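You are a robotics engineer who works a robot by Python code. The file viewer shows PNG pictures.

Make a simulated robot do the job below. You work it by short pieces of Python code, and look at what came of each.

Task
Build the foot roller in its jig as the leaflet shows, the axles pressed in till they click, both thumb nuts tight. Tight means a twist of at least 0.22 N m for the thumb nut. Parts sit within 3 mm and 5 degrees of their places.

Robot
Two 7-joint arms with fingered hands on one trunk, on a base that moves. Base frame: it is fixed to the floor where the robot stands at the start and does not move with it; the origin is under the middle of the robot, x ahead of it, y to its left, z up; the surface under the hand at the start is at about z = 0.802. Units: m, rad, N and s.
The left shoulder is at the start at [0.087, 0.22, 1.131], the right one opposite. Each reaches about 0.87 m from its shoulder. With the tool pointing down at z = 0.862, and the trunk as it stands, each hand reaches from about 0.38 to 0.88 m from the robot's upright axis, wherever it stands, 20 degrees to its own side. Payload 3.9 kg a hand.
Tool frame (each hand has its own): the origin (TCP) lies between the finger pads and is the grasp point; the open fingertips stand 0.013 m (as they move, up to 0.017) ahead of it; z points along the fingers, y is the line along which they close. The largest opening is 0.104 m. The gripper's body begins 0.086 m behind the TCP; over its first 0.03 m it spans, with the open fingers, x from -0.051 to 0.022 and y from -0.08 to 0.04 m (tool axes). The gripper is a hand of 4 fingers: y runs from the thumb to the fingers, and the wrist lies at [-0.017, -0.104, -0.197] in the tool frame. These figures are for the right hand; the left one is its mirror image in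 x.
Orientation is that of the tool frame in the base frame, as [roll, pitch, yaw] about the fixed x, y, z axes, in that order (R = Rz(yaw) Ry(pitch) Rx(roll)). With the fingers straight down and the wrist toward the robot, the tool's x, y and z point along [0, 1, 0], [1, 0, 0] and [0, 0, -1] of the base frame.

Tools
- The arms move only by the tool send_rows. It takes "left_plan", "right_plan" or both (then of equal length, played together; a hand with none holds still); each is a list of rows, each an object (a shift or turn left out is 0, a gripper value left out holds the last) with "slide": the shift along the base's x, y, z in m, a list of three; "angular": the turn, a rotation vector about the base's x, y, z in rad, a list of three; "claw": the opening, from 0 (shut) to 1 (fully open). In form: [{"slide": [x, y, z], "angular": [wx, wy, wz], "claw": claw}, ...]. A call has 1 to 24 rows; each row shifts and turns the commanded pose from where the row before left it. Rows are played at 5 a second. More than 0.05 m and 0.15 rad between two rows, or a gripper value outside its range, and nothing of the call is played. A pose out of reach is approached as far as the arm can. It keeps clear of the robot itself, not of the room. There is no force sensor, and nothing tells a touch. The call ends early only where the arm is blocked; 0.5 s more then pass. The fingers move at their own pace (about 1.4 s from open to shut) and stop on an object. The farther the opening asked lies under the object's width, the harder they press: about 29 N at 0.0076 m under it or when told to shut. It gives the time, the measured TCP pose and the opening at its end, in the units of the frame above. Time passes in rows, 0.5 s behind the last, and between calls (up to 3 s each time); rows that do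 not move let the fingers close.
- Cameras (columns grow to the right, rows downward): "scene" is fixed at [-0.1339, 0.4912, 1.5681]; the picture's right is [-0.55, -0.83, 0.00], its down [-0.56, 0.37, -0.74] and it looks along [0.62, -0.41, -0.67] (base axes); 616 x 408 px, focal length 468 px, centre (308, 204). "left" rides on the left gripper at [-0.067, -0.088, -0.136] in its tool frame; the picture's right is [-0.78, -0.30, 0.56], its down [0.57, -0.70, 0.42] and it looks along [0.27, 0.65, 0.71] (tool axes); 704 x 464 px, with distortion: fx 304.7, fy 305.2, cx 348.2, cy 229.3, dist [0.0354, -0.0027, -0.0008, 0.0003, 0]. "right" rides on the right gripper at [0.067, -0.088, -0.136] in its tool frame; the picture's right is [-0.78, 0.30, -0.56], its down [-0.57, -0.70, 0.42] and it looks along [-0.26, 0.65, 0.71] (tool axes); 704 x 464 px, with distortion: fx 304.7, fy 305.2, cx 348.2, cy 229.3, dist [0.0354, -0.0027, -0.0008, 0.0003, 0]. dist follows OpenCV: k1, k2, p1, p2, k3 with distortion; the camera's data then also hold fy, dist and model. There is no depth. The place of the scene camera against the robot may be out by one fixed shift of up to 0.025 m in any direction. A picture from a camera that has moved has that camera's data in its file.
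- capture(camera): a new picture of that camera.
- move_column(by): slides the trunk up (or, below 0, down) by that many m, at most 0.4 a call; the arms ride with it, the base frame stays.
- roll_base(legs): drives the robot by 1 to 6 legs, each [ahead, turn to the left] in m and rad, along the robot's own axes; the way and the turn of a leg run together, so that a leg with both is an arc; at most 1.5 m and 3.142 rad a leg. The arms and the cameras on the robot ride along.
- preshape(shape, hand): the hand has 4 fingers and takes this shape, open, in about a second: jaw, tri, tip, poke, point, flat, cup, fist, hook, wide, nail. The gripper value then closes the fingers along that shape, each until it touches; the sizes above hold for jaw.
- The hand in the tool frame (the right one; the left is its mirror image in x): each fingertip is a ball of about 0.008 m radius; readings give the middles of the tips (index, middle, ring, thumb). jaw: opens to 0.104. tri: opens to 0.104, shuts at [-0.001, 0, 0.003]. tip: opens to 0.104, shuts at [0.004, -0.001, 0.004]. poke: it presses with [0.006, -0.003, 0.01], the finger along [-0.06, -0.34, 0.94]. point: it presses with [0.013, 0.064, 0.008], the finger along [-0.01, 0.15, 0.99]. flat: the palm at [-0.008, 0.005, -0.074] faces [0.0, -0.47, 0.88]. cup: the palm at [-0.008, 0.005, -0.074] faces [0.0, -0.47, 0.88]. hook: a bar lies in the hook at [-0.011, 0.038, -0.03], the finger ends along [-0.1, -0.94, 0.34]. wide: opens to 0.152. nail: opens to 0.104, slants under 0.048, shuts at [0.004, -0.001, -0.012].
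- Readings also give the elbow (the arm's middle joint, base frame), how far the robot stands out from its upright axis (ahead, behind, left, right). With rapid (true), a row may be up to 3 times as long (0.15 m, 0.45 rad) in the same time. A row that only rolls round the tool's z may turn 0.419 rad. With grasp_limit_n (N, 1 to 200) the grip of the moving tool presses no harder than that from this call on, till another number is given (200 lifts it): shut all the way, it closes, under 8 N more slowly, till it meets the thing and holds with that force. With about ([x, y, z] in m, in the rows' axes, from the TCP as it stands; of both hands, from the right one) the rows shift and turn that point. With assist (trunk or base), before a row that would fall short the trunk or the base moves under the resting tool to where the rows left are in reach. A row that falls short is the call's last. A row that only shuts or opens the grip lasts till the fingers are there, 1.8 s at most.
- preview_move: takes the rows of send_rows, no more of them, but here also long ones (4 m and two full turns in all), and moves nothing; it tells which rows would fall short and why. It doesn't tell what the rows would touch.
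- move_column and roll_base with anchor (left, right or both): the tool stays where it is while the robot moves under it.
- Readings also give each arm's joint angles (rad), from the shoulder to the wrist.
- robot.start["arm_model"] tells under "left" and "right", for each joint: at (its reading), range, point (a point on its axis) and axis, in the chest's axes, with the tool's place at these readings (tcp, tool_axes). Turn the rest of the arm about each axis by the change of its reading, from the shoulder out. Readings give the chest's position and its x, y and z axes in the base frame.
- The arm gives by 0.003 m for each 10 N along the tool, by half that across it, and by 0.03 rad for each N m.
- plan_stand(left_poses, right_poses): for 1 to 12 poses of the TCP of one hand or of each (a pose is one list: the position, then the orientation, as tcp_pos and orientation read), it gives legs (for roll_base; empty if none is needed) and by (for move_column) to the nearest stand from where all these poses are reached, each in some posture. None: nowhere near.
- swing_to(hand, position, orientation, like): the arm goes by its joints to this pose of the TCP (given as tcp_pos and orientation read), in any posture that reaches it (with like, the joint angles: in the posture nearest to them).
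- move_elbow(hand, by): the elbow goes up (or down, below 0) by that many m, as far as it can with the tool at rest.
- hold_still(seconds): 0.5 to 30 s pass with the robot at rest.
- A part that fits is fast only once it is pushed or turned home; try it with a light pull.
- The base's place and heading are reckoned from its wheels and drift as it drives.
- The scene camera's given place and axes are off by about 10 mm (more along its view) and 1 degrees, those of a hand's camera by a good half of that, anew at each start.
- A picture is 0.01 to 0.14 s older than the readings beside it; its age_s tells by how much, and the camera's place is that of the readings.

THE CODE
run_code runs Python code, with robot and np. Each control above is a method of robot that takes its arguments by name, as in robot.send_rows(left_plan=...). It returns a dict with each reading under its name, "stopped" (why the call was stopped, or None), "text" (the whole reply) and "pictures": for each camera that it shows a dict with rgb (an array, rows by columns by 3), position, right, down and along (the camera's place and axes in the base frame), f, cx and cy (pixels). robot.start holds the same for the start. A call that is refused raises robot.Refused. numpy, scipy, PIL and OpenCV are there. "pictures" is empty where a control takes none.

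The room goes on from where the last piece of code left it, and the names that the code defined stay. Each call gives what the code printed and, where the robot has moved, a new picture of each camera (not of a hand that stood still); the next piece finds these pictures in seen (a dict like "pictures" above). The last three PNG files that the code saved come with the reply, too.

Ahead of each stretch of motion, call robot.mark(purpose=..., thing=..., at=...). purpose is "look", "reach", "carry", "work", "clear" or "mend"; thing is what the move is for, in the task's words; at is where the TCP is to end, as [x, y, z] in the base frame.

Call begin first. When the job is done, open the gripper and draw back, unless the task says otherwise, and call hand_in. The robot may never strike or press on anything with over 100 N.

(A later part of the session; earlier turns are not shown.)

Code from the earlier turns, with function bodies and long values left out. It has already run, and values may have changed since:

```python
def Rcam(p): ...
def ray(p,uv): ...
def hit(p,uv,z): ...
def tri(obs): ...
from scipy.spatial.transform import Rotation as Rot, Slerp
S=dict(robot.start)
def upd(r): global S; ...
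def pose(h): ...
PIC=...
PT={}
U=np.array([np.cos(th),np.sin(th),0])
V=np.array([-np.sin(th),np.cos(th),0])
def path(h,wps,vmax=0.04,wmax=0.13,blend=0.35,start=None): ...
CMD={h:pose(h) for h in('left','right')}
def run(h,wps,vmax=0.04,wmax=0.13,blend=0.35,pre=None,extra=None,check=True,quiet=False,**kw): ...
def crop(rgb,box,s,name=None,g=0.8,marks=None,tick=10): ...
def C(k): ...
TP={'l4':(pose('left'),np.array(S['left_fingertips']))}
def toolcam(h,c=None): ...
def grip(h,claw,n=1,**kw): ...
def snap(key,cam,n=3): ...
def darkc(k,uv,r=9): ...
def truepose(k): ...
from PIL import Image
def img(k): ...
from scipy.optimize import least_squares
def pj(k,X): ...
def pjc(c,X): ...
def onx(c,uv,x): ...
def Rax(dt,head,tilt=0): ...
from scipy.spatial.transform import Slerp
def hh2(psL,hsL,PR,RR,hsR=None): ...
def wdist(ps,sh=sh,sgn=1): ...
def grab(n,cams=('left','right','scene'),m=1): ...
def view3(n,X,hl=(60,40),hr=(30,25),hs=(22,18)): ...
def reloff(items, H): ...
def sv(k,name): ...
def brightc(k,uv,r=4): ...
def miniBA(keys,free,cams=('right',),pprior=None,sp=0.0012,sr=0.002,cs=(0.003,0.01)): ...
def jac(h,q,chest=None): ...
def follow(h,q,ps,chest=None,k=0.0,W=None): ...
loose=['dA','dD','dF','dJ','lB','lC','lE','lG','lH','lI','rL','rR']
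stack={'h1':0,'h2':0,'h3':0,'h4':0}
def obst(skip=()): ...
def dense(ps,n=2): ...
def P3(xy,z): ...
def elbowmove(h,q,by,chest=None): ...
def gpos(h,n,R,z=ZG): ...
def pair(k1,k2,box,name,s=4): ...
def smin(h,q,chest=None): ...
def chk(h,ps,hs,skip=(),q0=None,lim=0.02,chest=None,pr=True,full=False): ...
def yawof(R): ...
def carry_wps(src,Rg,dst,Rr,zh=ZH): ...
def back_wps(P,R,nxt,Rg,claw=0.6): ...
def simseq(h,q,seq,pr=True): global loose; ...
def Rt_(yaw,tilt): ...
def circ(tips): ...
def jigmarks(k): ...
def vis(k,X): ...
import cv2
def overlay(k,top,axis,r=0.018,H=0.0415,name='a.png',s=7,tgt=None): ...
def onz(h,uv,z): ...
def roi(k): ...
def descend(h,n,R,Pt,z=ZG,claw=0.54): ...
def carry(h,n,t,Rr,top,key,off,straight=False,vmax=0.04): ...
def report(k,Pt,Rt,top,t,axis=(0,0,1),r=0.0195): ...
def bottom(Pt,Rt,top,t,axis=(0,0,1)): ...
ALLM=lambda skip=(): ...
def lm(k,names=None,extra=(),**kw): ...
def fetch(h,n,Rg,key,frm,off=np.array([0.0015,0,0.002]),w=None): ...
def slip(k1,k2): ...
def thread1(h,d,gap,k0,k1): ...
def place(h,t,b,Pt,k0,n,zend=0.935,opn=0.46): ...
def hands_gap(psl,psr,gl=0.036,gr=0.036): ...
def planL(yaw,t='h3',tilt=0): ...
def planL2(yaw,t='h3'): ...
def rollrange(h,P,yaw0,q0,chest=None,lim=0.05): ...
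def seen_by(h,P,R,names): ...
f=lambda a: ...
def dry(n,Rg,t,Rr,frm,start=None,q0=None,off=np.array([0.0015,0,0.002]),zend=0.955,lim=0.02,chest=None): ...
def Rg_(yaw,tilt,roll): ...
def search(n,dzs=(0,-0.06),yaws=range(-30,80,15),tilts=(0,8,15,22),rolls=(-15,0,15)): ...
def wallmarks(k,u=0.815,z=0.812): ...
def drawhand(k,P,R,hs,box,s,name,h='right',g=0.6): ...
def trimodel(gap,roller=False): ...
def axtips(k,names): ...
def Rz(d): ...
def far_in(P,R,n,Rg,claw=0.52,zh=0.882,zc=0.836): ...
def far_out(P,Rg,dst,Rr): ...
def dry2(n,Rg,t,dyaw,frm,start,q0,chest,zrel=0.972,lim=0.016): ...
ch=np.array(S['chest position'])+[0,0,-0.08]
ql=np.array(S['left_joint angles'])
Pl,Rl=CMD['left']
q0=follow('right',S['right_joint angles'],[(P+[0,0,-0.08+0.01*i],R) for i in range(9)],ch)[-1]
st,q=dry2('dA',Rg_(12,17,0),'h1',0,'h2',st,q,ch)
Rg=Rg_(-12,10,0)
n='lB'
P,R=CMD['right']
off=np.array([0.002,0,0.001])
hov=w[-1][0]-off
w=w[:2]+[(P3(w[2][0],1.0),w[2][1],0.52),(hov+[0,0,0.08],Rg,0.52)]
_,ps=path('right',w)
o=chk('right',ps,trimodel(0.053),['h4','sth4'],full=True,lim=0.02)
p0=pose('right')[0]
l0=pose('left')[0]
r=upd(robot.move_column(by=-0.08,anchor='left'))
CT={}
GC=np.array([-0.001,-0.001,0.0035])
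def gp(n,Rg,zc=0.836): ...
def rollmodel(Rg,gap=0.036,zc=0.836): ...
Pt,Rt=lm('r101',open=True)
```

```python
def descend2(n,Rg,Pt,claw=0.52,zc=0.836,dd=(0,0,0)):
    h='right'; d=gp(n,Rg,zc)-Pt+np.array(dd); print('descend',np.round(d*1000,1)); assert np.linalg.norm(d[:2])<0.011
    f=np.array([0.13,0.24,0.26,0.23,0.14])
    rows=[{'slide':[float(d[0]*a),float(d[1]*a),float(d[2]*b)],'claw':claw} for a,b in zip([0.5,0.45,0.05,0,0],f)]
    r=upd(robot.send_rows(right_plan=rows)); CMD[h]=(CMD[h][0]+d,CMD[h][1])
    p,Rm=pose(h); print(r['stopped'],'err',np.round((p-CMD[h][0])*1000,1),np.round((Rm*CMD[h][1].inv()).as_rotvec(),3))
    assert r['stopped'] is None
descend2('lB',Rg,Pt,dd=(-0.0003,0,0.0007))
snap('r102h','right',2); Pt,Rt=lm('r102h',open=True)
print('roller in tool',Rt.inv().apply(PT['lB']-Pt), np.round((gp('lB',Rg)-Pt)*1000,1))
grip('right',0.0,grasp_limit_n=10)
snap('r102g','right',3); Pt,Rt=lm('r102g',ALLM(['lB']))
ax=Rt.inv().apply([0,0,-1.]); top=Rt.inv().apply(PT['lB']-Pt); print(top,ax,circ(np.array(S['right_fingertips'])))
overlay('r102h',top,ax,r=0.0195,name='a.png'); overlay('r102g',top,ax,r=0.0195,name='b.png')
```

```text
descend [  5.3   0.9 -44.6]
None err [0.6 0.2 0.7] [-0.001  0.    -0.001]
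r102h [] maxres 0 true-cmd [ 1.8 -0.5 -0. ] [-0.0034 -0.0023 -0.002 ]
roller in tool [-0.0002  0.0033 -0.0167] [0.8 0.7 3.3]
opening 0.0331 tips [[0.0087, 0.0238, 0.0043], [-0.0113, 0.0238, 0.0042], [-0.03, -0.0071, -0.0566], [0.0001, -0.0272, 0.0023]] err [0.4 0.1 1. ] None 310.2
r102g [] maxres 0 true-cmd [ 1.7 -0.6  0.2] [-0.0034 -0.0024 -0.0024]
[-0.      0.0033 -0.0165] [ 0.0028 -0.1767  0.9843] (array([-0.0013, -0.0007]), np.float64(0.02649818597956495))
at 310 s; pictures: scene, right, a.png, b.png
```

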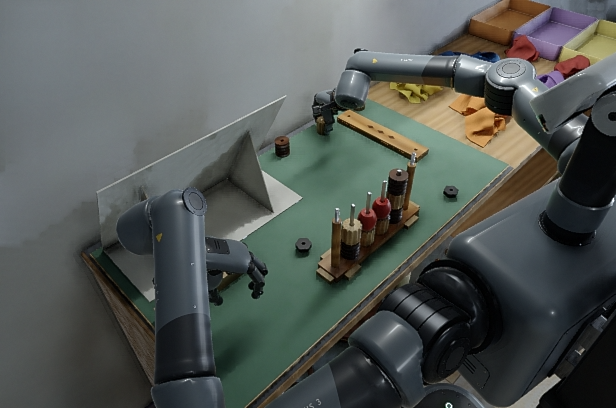

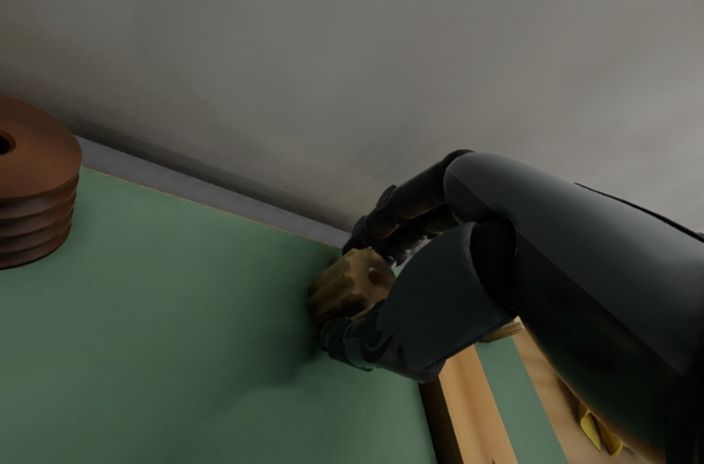

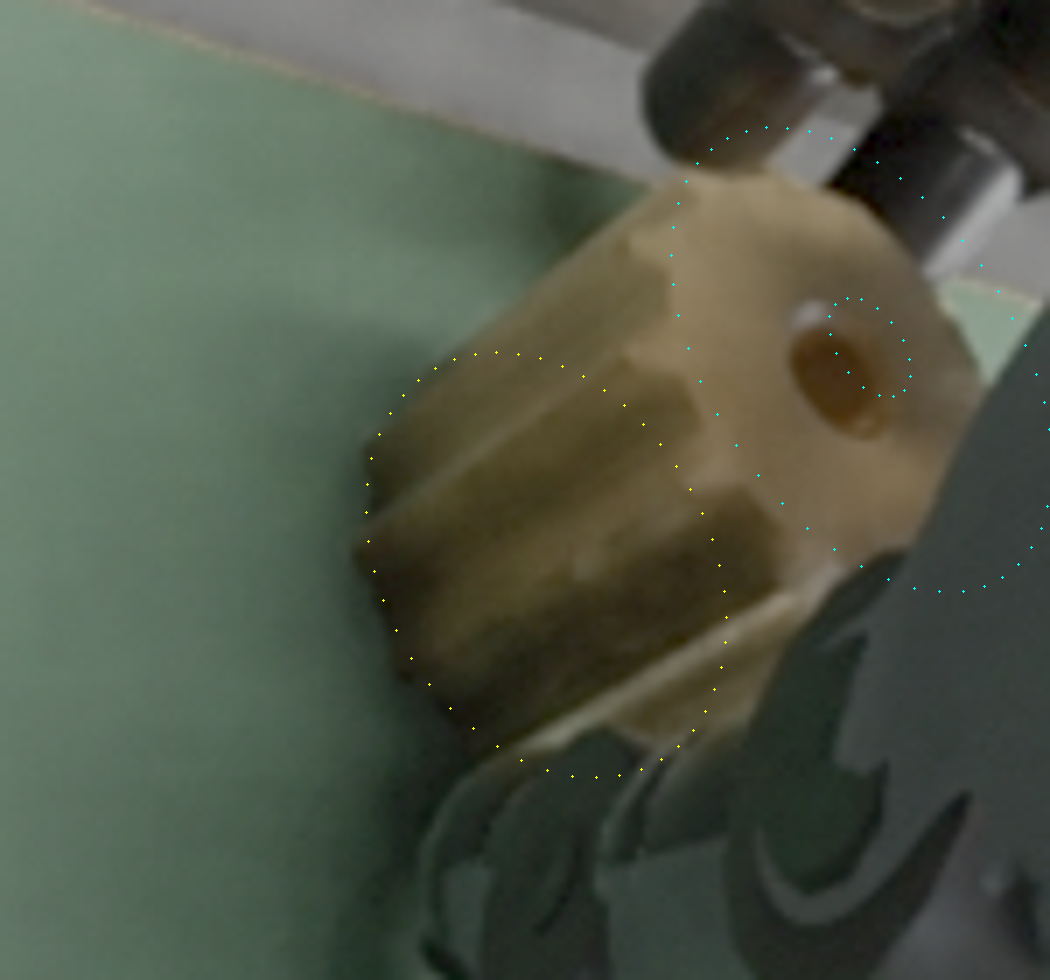

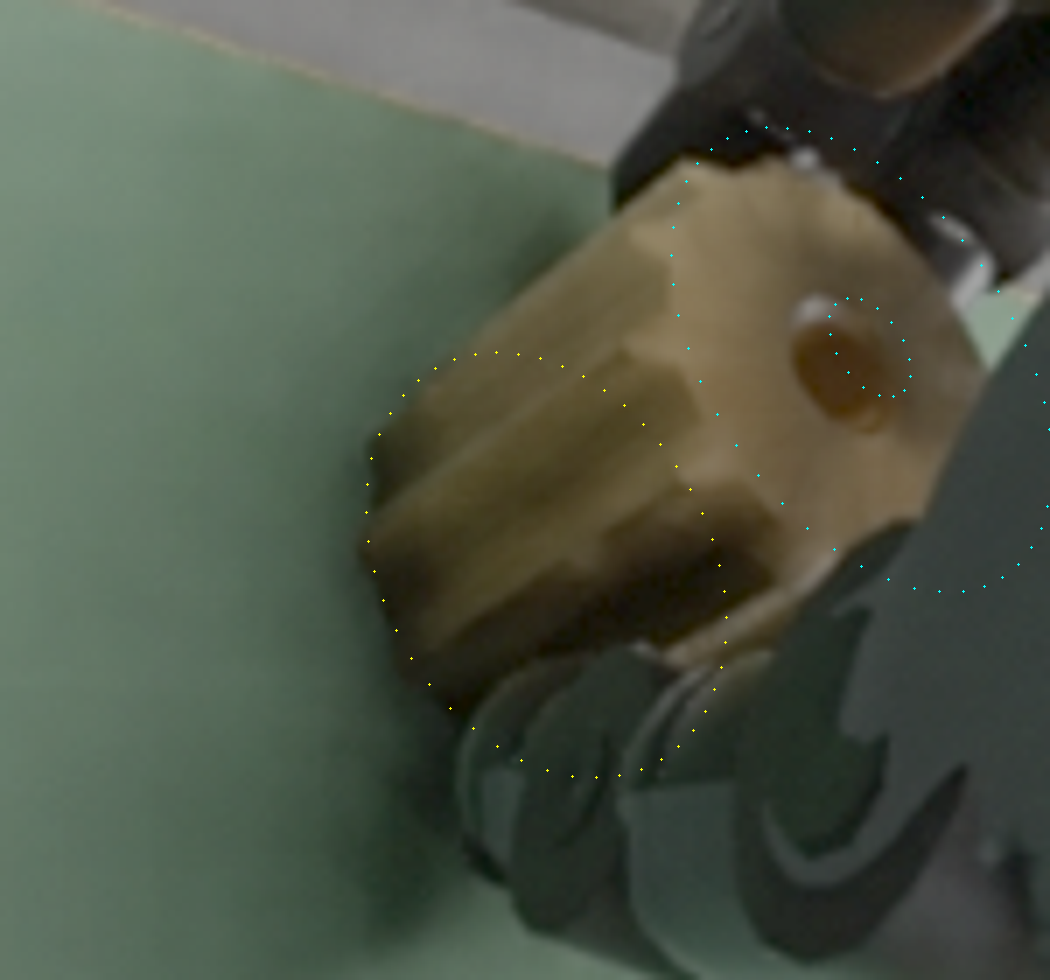

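```python
def topfit(uv,ax,c):
    tc=toolcam('right'); c=np.array([c[0],c[1],0.0035])
    s=least_squares(lambda t: pjc(tc,c+t[0]*ax)[0]-np.array(uv),[-0.018]); X=c+s.x[0]*ax
    d=np.ravel(ray(tc,np.array(uv,float))); p=tc['position']; X2=p+d*((X-p)@d)/(d@d)
    print('t',s.x,'res',s.fun); return X2
top=topfit((374.9,277.1),ax,circ(np.array(S['right_fingertips']))[0]); print(top)
def carry2(n,t,Rg,dyaw,top,ax,key,off,w=None,gapz=0.011):
    P,R=CMD['right']; Rr=Rz(dyaw)*Rg
    dst=PT['t'+t]+[0,0,gapz]-Rr.apply(top+0.0415*ax)-off
    w=far_out(P,Rg,dst,Rr) if w is None else w(P,dst,Rr)
    if n in loose: loose.remove(n)
    _,ps=path('right',w); o=chk('right',ps,rollmodel(Rg),[],full=True,lim=0.015)
    assert o[1]>0.03 and o[3]>0.015 and o[4]<0.002
    robot.mark(purpose='carry',thing={'d':'dark','l':'light'}[n[0]]+' roller',at=[float(dst[0]),float(dst[1]),0.965])
    run('right',w)
    grab(key,('right','scene','left'),3); k='r%d'%key; print(S['right_opening'],circ(np.array(S['right_fingertips'])))
    Pt,Rt=lm(k); return k,Pt,Rt
def leftview(key,Pt,Rt,top,ax,t,name='d.png'):
    k='l%d'%key; crop(img(k),(80,0,230,130),7,name,g=0.6,marks=pj(k,[PT['t'+t],PT['studR'],PT['studL'],Pt+Rt.apply(top),Pt+Rt.apply(top+0.0415*ax)]))
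k,Pt,Rt=carry2('lB','h3',Rg,0,top,ax,103,np.array([0.0025,-0.0005,0.0025]))
b=report(k,Pt,Rt,top,'h3',axis=ax); leftview(103,Pt,Rt,top,ax,'h3','c.png')
```

```text
t [-0.0168] res [1.2188 1.8857]
[-0.0003  0.0029 -0.0129]
r 14 rows mg 0.32 q4 @ 13 err 0.0 sig 0.271 fore (0.118, 'studR') {'table': (-0.003, 25), 'h3': (0.01, 25)} [2.1, 0.94, -1.35, 2.19, -1.71, 1.68, -1.27] E [0.3, -0.32, 1.25]
14 rows; err mm [ 2.8 -0.7  1.8] rot [ 0.002 -0.006 -0.002]
right [0.393  0.0006 1.0069] [ 2.962 -0.003  1.359] open 0.0313 q [2.087, 0.939, -1.337, 2.182, -1.723, 1.695, -1.278] elb [0.3022, -0.3216, 1.2488]
t 313.5 stopped None chest [0.0002, 0.0004, 1.0528]
0.0313 (array([ 0.0006, -0.0013]), np.float64(0.025930422741869186))
r103 ['dA', 'nutL', 'nutR'] maxres 0.28 true-cmd [ 4.4 -1.3  3.3] [-0.0036 -0.0049 -0.0027]
bottom - axle top [ 2.  -0.9 12.6] lean deg [-0.1  0. ]
at 314 s; pictures: scene, right, a.png, b.png, c.png
```

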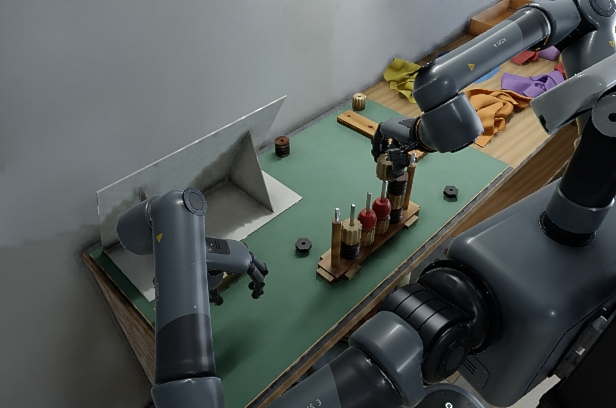

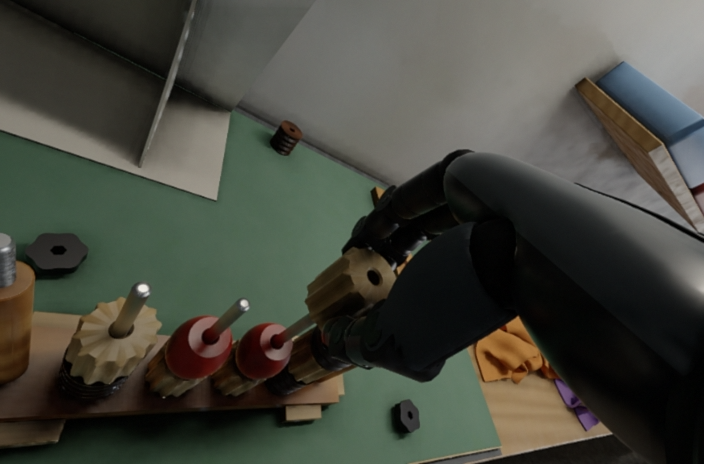

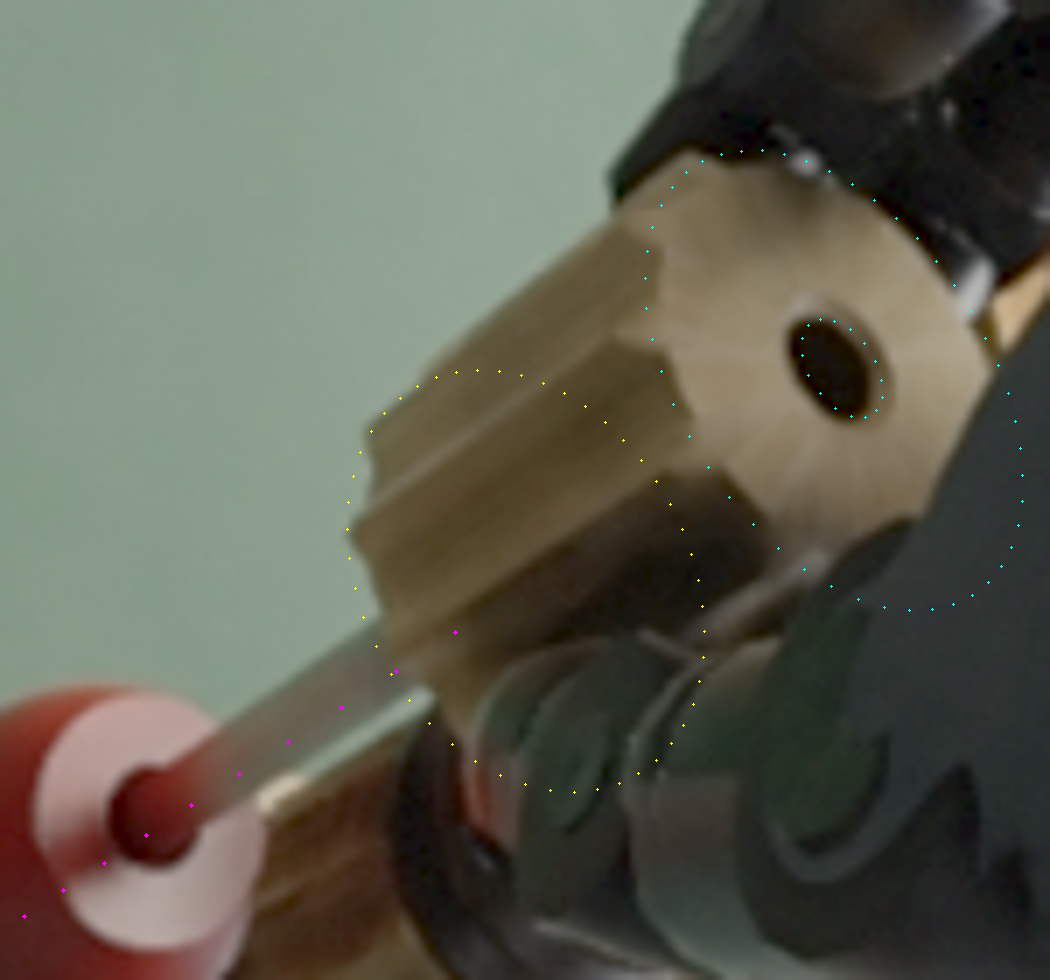

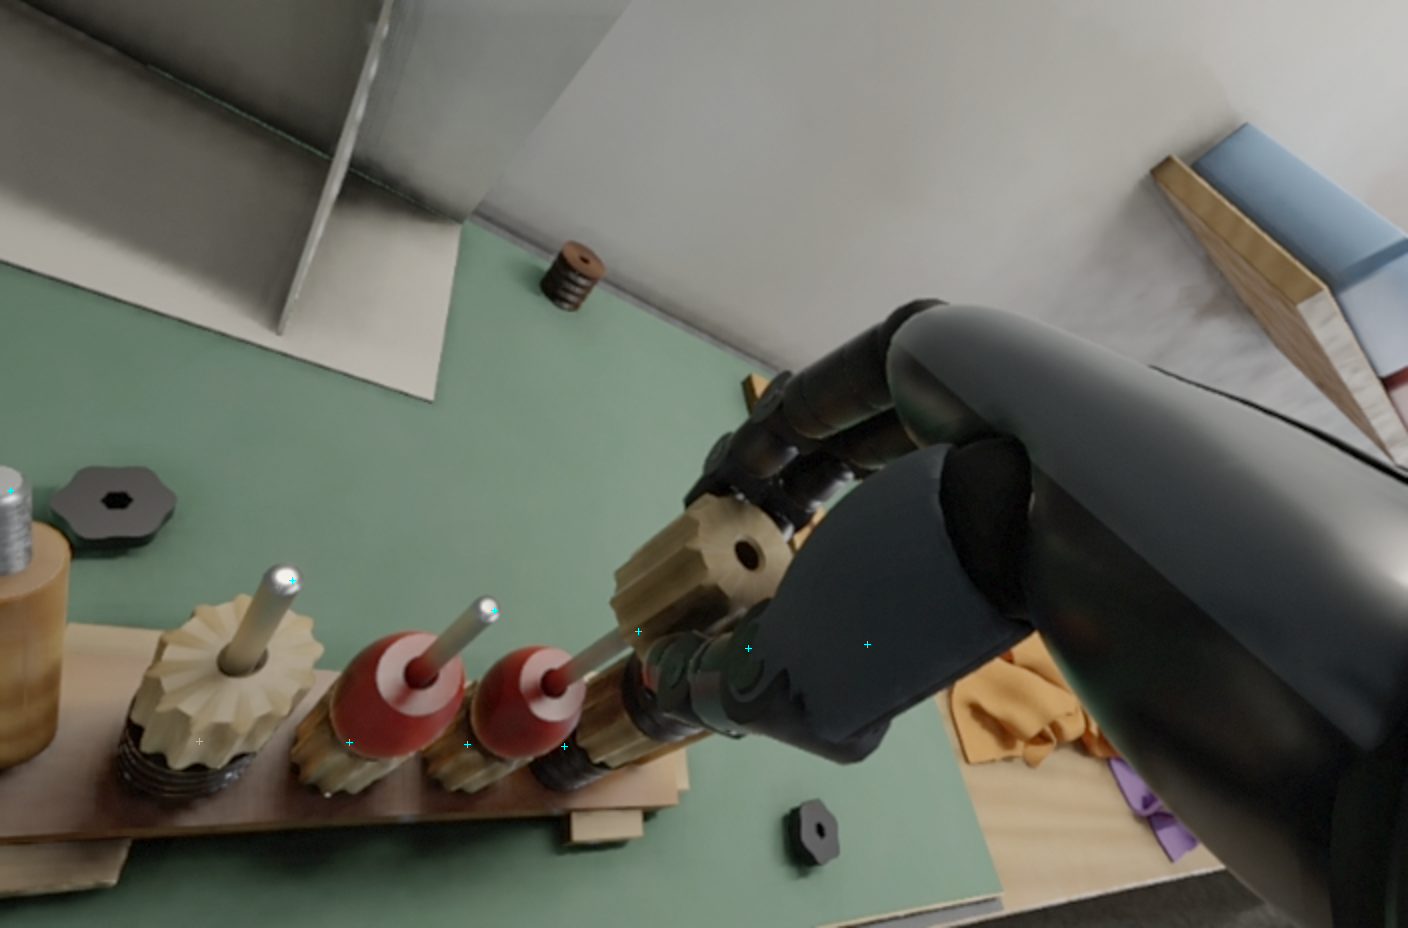

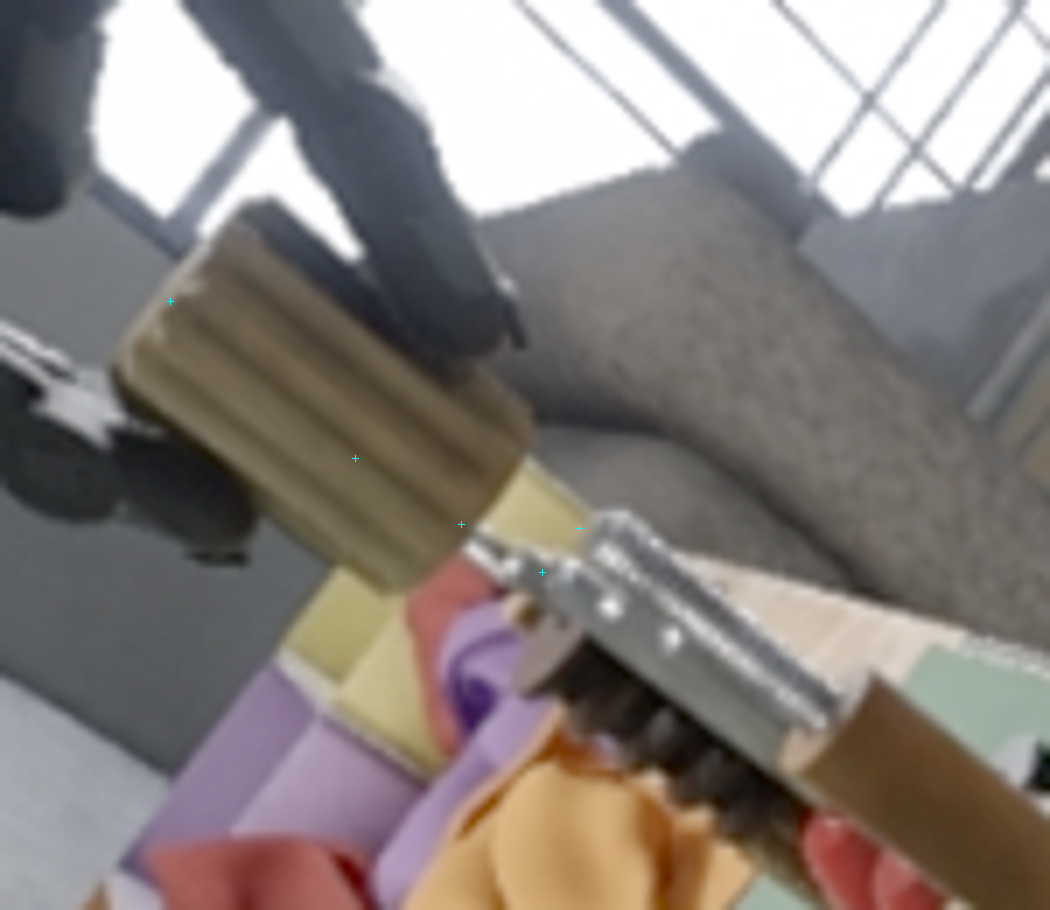

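```python
def tiles(k,names,name='a.png',r=14,s=16,g=0.75):
    ims=[]
    for n in names:
        uv=pj(k,PT[n])[0]; u,v=np.round(uv).astype(int); im=crop(img(k),(u-r,v-r,u+r,v+r),s,None,g,marks=[uv])
        cv2.putText(im,'%s %d,%d'%(n,u-r,v-r),(4,16),0,0.55,(255,255,0),1); ims.append(im); print(n,np.round(uv,1),'origin',(u-r,v-r))
    Image.fromarray(np.hstack(ims)).save(name)
tiles('r103',['th1','th2','studL'])
```

```text
th1 [145.7 289.9] origin (np.int64(132), np.int64(276))
th2 [246.8 304.5] origin (np.int64(233), np.int64(291))
studL [  4.5 245. ] origin (np.int64(-9), np.int64(231))
at 314 s; pictures: a.png
```

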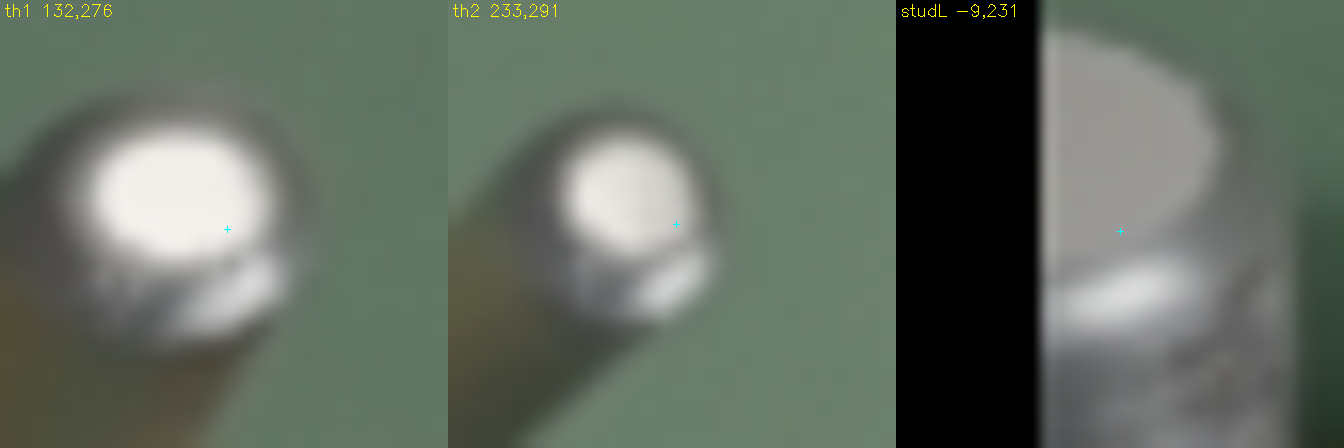

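```python
Pt,Rt=lm('r103',[],extra=[('th1',(142.6,287.7),0.3),('th2',(243.6,302.5),0.3)])
b=report('r103',Pt,Rt,top,'h3',axis=ax)
# where do the axle tips stand now, from the last pictures
def trip(obs): return tri([(C(k),np.array(uv,float)) for k,uv in obs])
tiles('r99',['th1','th2','th3'],'b.png'); tiles('r92',['th1','th4','studL'],'c.png')
```

```text
r103 [] maxres 0.14 true-cmd [ 3.3 -2.9  4.4] [-0.0028 -0.0042 -0.0033]
bottom - axle top [ 0.9 -2.5 13.7] lean deg [-0.1 -0. ]
th1 [148.2 137.5] origin (np.int64(134), np.int64(124))
th2 [213.5 197.2] origin (np.int64(199), np.int64(183))
th3 [272.3 251.2] origin (np.int64(258), np.int64(237))
th1 [270.2 255.1] origin (np.int64(256), np.int64(241))
th4 [425.6 392.2] origin (np.int64(412), np.int64(378))
studL [222.3 189.8] origin (np.int64(208), np.int64(176))
at 314 s; pictures: a.png, b.png, c.png
```

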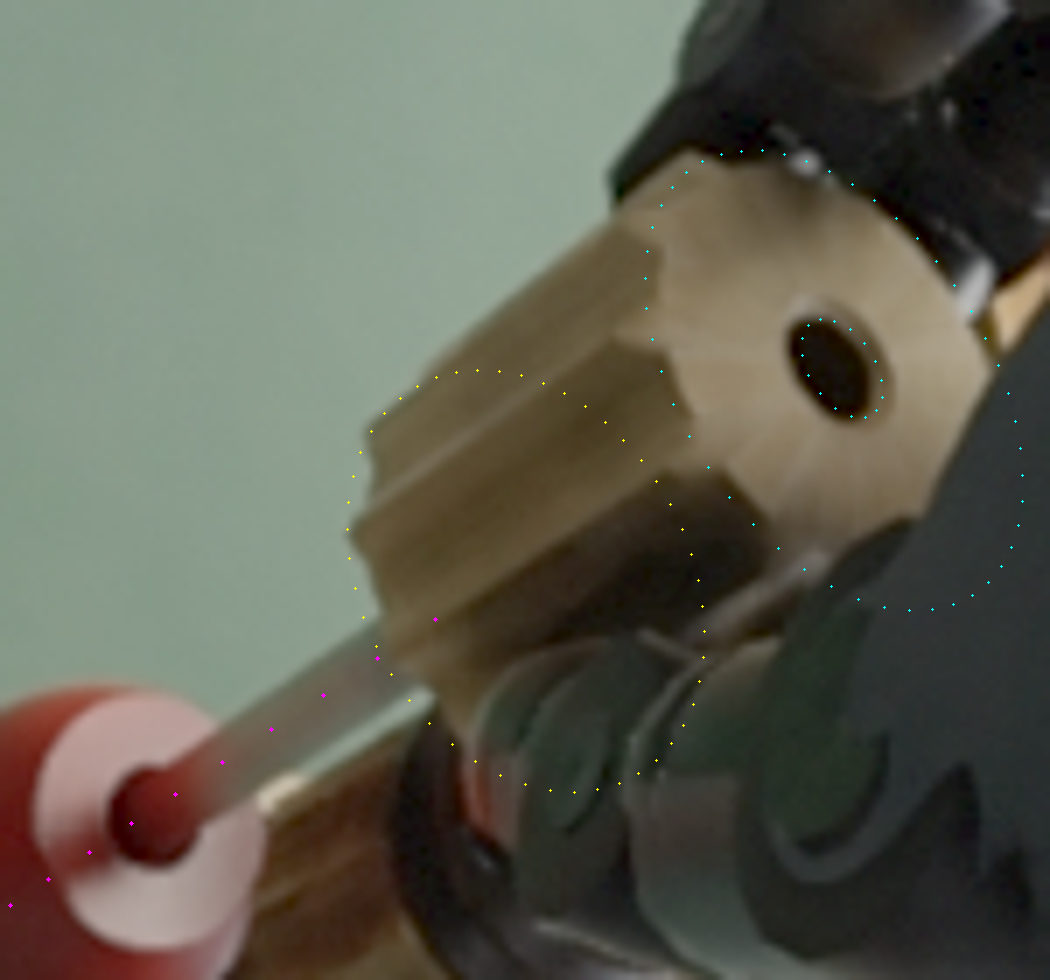

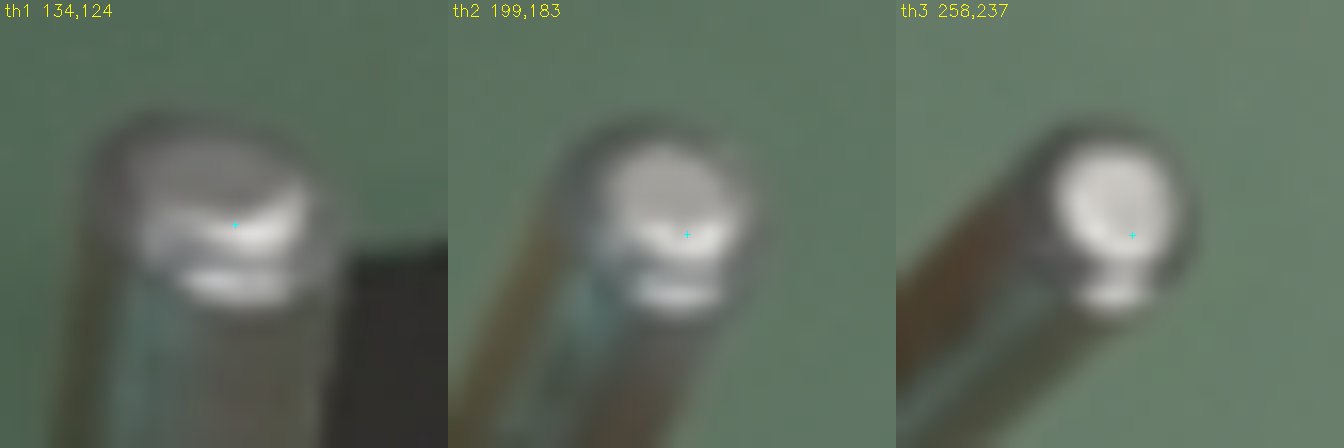

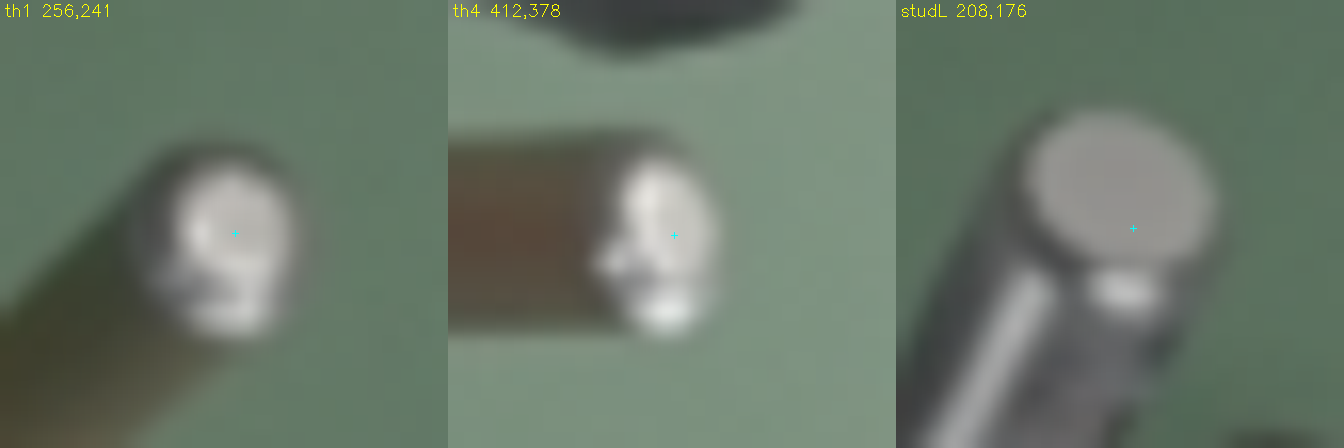

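```python
_,p4=path('right',[(P3(CMD['right'][0],0.956),None,0)]); chk('right',p4,trimodel(0.047),['h3','sth3'],lim=0.02)
bb=np.array([0.0009,-0.0021,0.0128])
ok=place('right','h3',bb,Pt,'r103',104,zend=0.962); print(ok,stack)
crop(img('r104a'),(100,180,470,450),3,'a.png',g=0.65)
if ok: crop(img('r104c'),(100,180,470,450),3,'b.png',g=0.65)
```

```text
r 2 rows mg 0.28 q4 @ 1 err 0.0 sig 0.457 fore (0.164, 'h2') {'h4': (0.018, 9), 'sth4': (0.007, 5)} [2.03, 0.88, -1.41, 2.24, -1.81, 1.66, -1.17] E [0.32, -0.31, 1.23]
err mm [2.3 0.5 0.9] rot [-0.002 -0.002 -0.005] pos [0.3916 0.0039 0.9802] open 0.0327 None 315.1
slip (-1, 0, 0.96)
err mm [ 3.  -0.2  0.9] rot [-0.002  0.    -0.005] pos [0.3923 0.0032 0.9585] open 0.0326 None 315.9
opening 0.0487 tips [[0.0101, 0.0319, 0.004], [-0.0111, 0.0319, 0.0039], [-0.0293, -0.0065, -0.0551], [-0.0012, -0.0332, 0.0034]] err [0.8 1.4 1.2] None 317.4
True {'h1': 2, 'h2': 2, 'h3': 3, 'h4': 3}
at 317 s; pictures: scene, right, a.png, b.png
```

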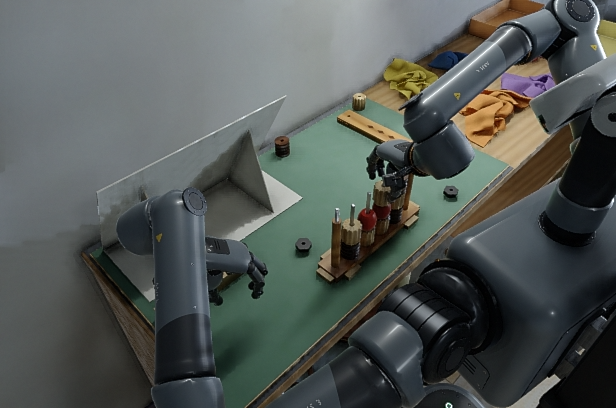

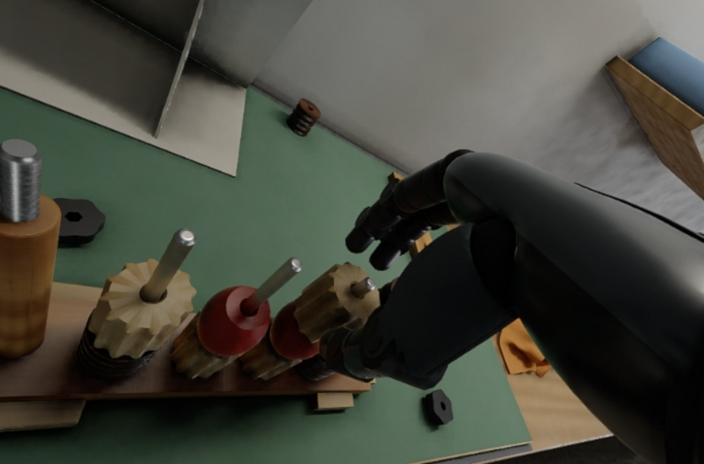

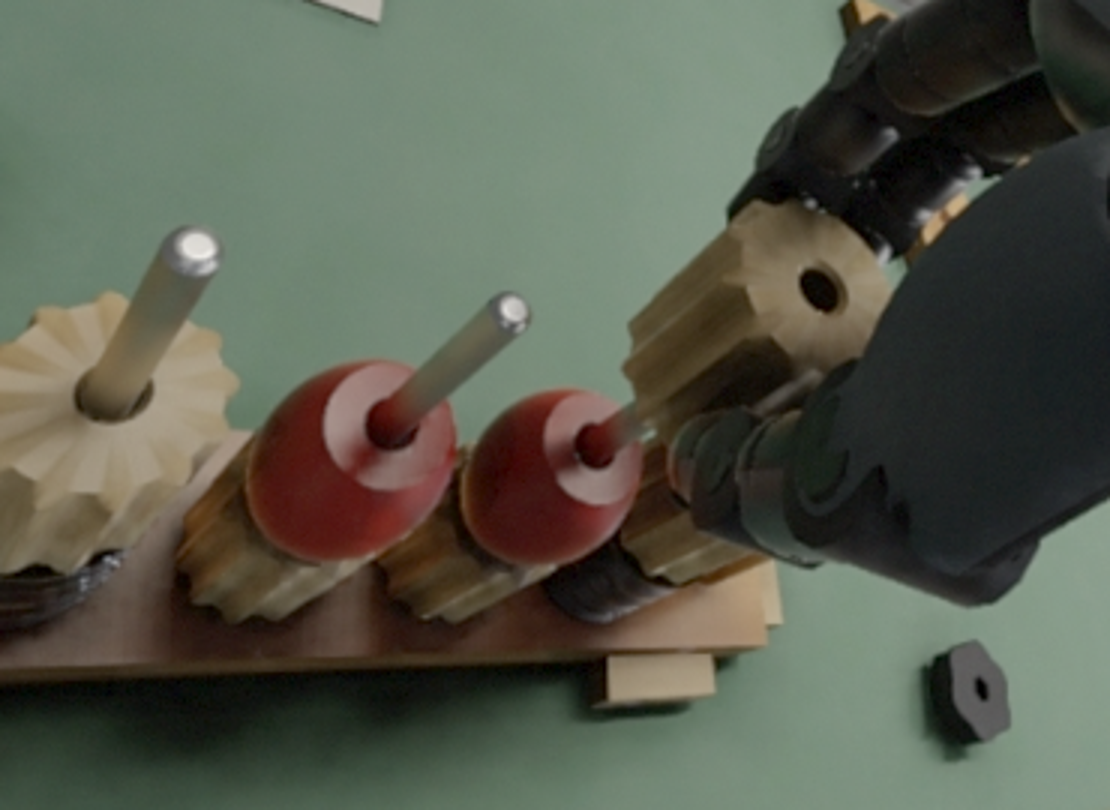

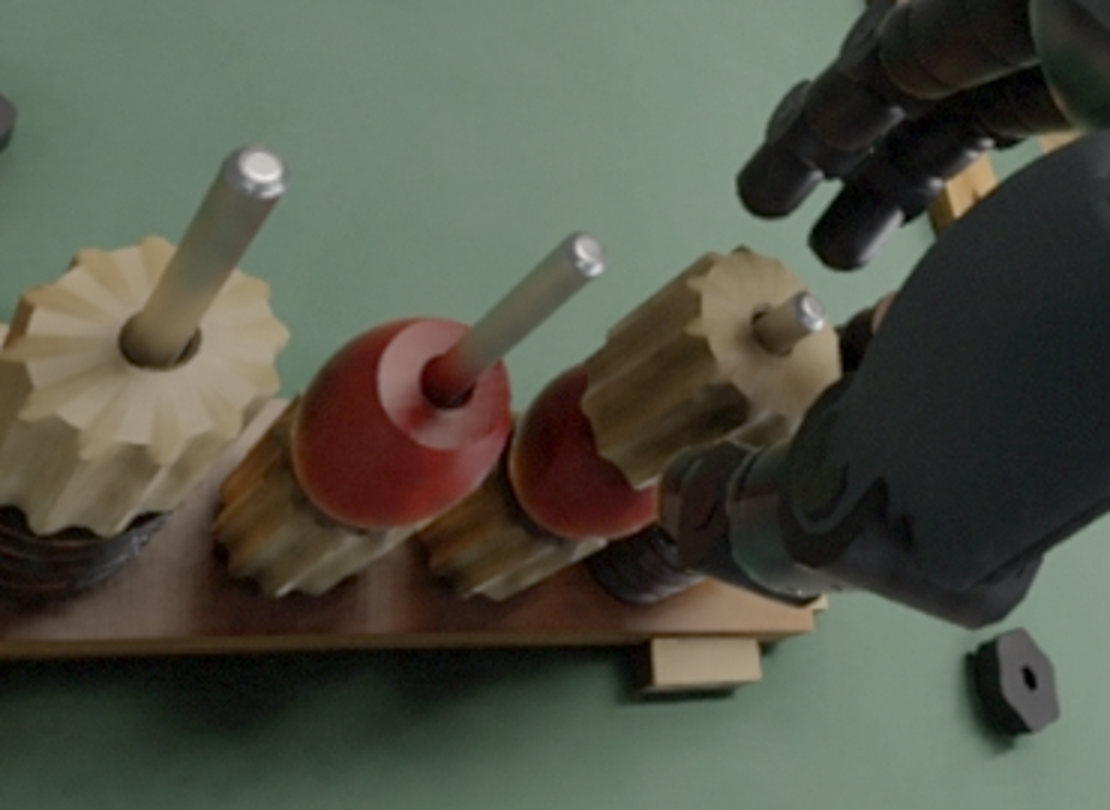

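```python
def reach2(n,Rg,frm,key,off=np.array([0.002,0,0.0035]),claw=0.52,w=None):
    P,R=CMD['right']; w=far_in(P,R,n,Rg,claw) if w is None else w; w[-1]=(w[-1][0]-off,Rg,claw)
    _,ps=path('right',w); o=chk('right',ps,trimodel(0.053),[frm,'st'+frm],full=True,lim=0.02)
    g=gp(n,Rg); _,p2=path('right',[(P3(g,0.865),Rg),(g,Rg)],start=ps[-1]); chk('right',p2,trimodel(0.052),[n],o[0],lim=0.02)
    assert o[1]>0.05 and o[2]>0.19 and o[4]<0.002
    robot.mark(purpose='reach',thing={'d':'dark','l':'light'}[n[0]]+' roller',at=[float(x) for x in g])
    run('right',w); k='r%d'%key; grab(key,('right','scene'),2); Pt,Rt=lm(k,open=True)
    crop(img(k),(100,100,600,464),3,'a.png',g=0.6,marks=np.vstack([pj(k,[PT[x] for x in ALLM()]),pj(k,[0.815*U+v*V+[0,0,0.812] for v in np.arange(-0.6,0.0,0.02)])]))
    print(np.round((g-Pt)*1000,1)); return Pt,Rt
Rg=Rg_(-24,16,3)
Pt,Rt=reach2('lH',Rg,'h3',105)
```

```text
r 16 rows mg 0.3 q4 @ 0 err 0.0 sig 0.226 fore (0.119, 'studR') {'wall': (0.018, 2), 'lH': (0.015, 15), 'sth4': (0.01, 5)} [1.54, 0.86, -1.55, 0.82, -2.01, 0.79, -2.13] E [0.35, -0.34, 1.1]
r 2 rows mg 0.69 q4 @ 1 err 0.0 sig 0.199 fore (0.124, 'rail3') {'wall': (0.01, 2), 'rail7': (0.018, 16)} [1.48, 0.78, -1.56, 0.73, -2.03, 0.72, -2.13] E [0.36, -0.33, 1.08]
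16 rows; err mm [0.2 0.5 2.4] rot [-0.002 -0.002  0.003]
right [ 0.826  -0.2794  0.8809] [ 2.859 -0.049  1.17 ] open 0.053 q [1.531, 0.848, -1.525, 0.81, -2.025, 0.791, -2.147] elb [0.3498, -0.3413, 1.0971]
t 321.7 stopped None chest [0.001, -0.0001, 1.0527]
r105 ['lH'] maxres 0.07 true-cmd [ 1.9 -1.1  5.1] [-0.0079 -0.0023  0.0006]
[  6.    2.2 -43.9]
at 322 s; pictures: scene, right, a.png
```

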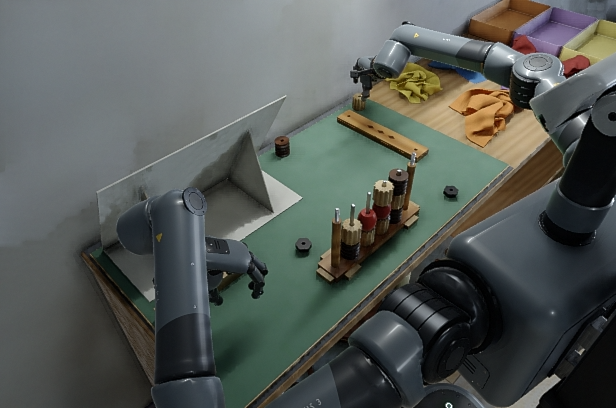

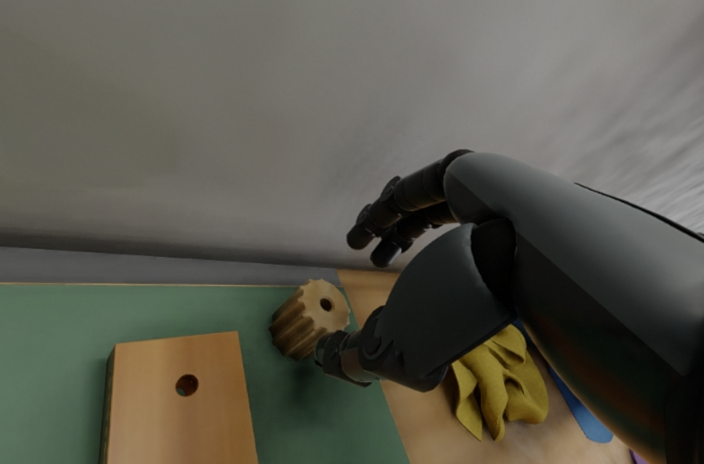

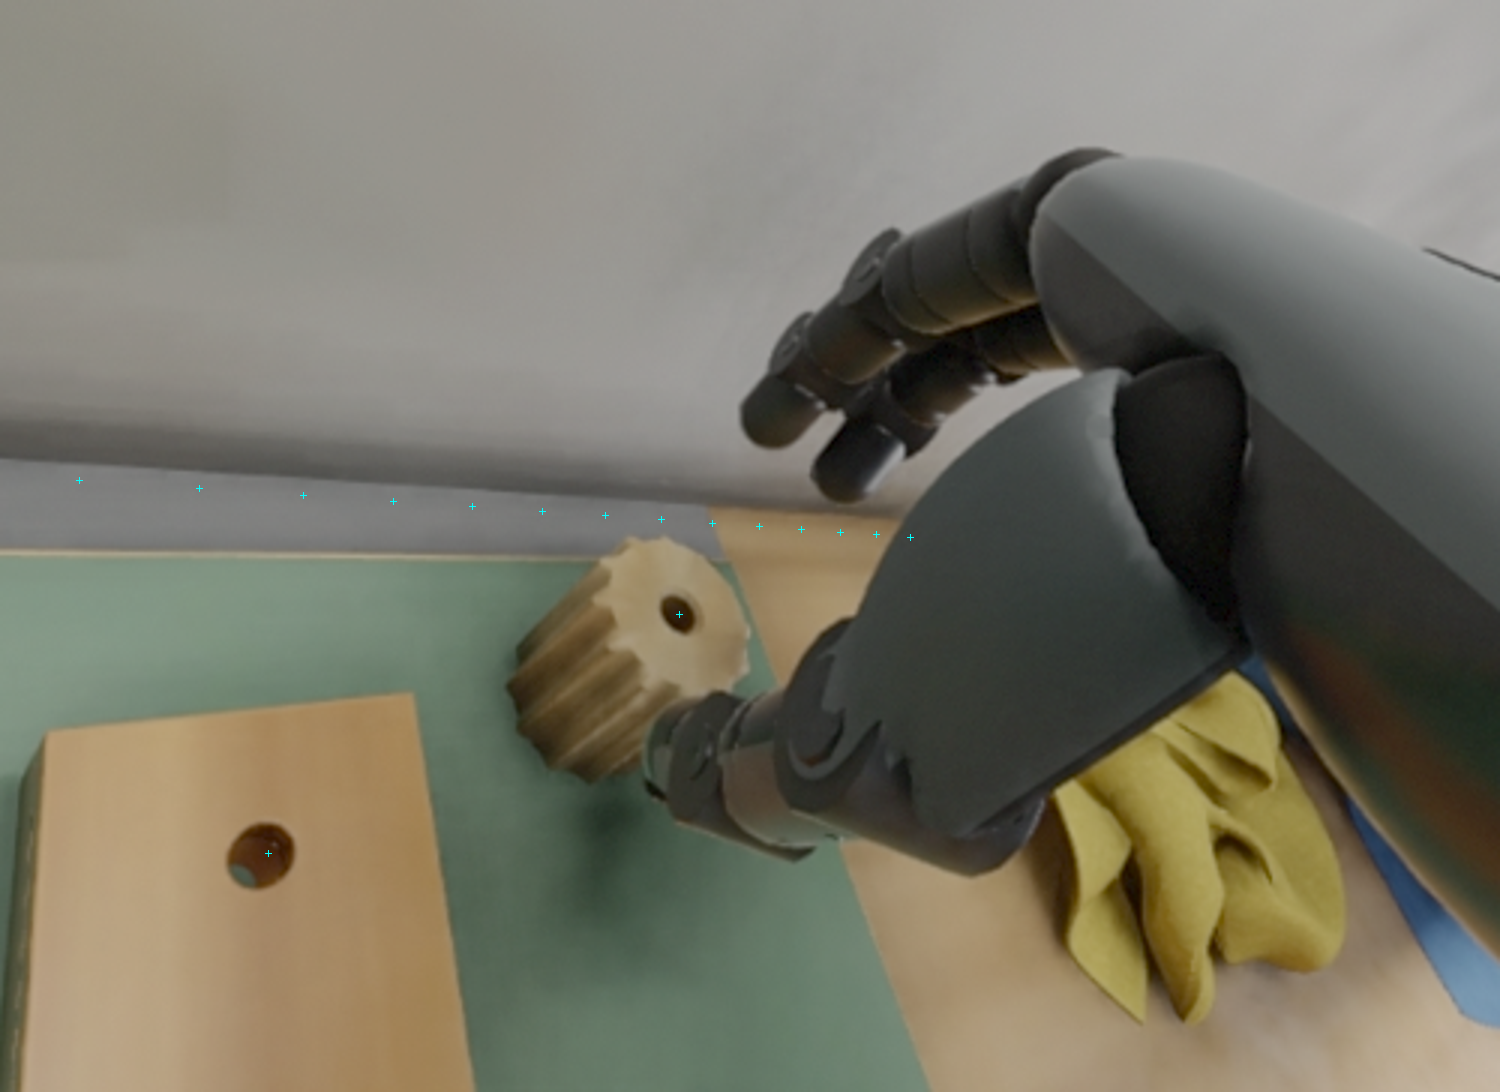

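```python
descend2('lH',Rg,Pt)
grip('right',0.0,grasp_limit_n=10)
snap('r106g','right',3); Pt,Rt=lm('r106g',ALLM(['lH']))
ax=Rt.inv().apply([0,0,-1.]); cc=circ(np.array(S['right_fingertips'])); print(ax,cc)
o=darkc('r106g',pjc(toolcam('right'),np.array([cc[0][0],cc[0][1],0.0035])-0.0168*ax)[0],10); print(o)
top=topfit(o[0]+[0.8,-0.5],ax,cc[0]); print(top)
overlay('r106g',top,ax,r=0.0195,name='b.png')
```

```text
descend [  6.    2.2 -43.9]
None err [1.3 0.7 1.4] [-0.002 -0.002  0.003]
opening 0.0367 tips [[0.0092, 0.0254, 0.0037], [-0.011, 0.0253, 0.0029], [-0.0294, -0.0067, -0.0547], [0.0001, -0.0272, 0.003]] err [1.3 1.  1.4] None 325.0
r106g [] maxres 0 true-cmd [ 2.  -0.2  1.4] [-0.005   0.0017  0.0036]
[-0.0451 -0.2761  0.9601] (array([-0.0008,  0.    ]), np.float64(0.027252533650808927))
(array([381.5941, 274.2645]), np.float64(220.7310607386791))
t [-0.0207] res [-2.7945 -3.3228]
[-0.0019  0.0047 -0.0168]
at 325 s; pictures: scene, right, b.png
```

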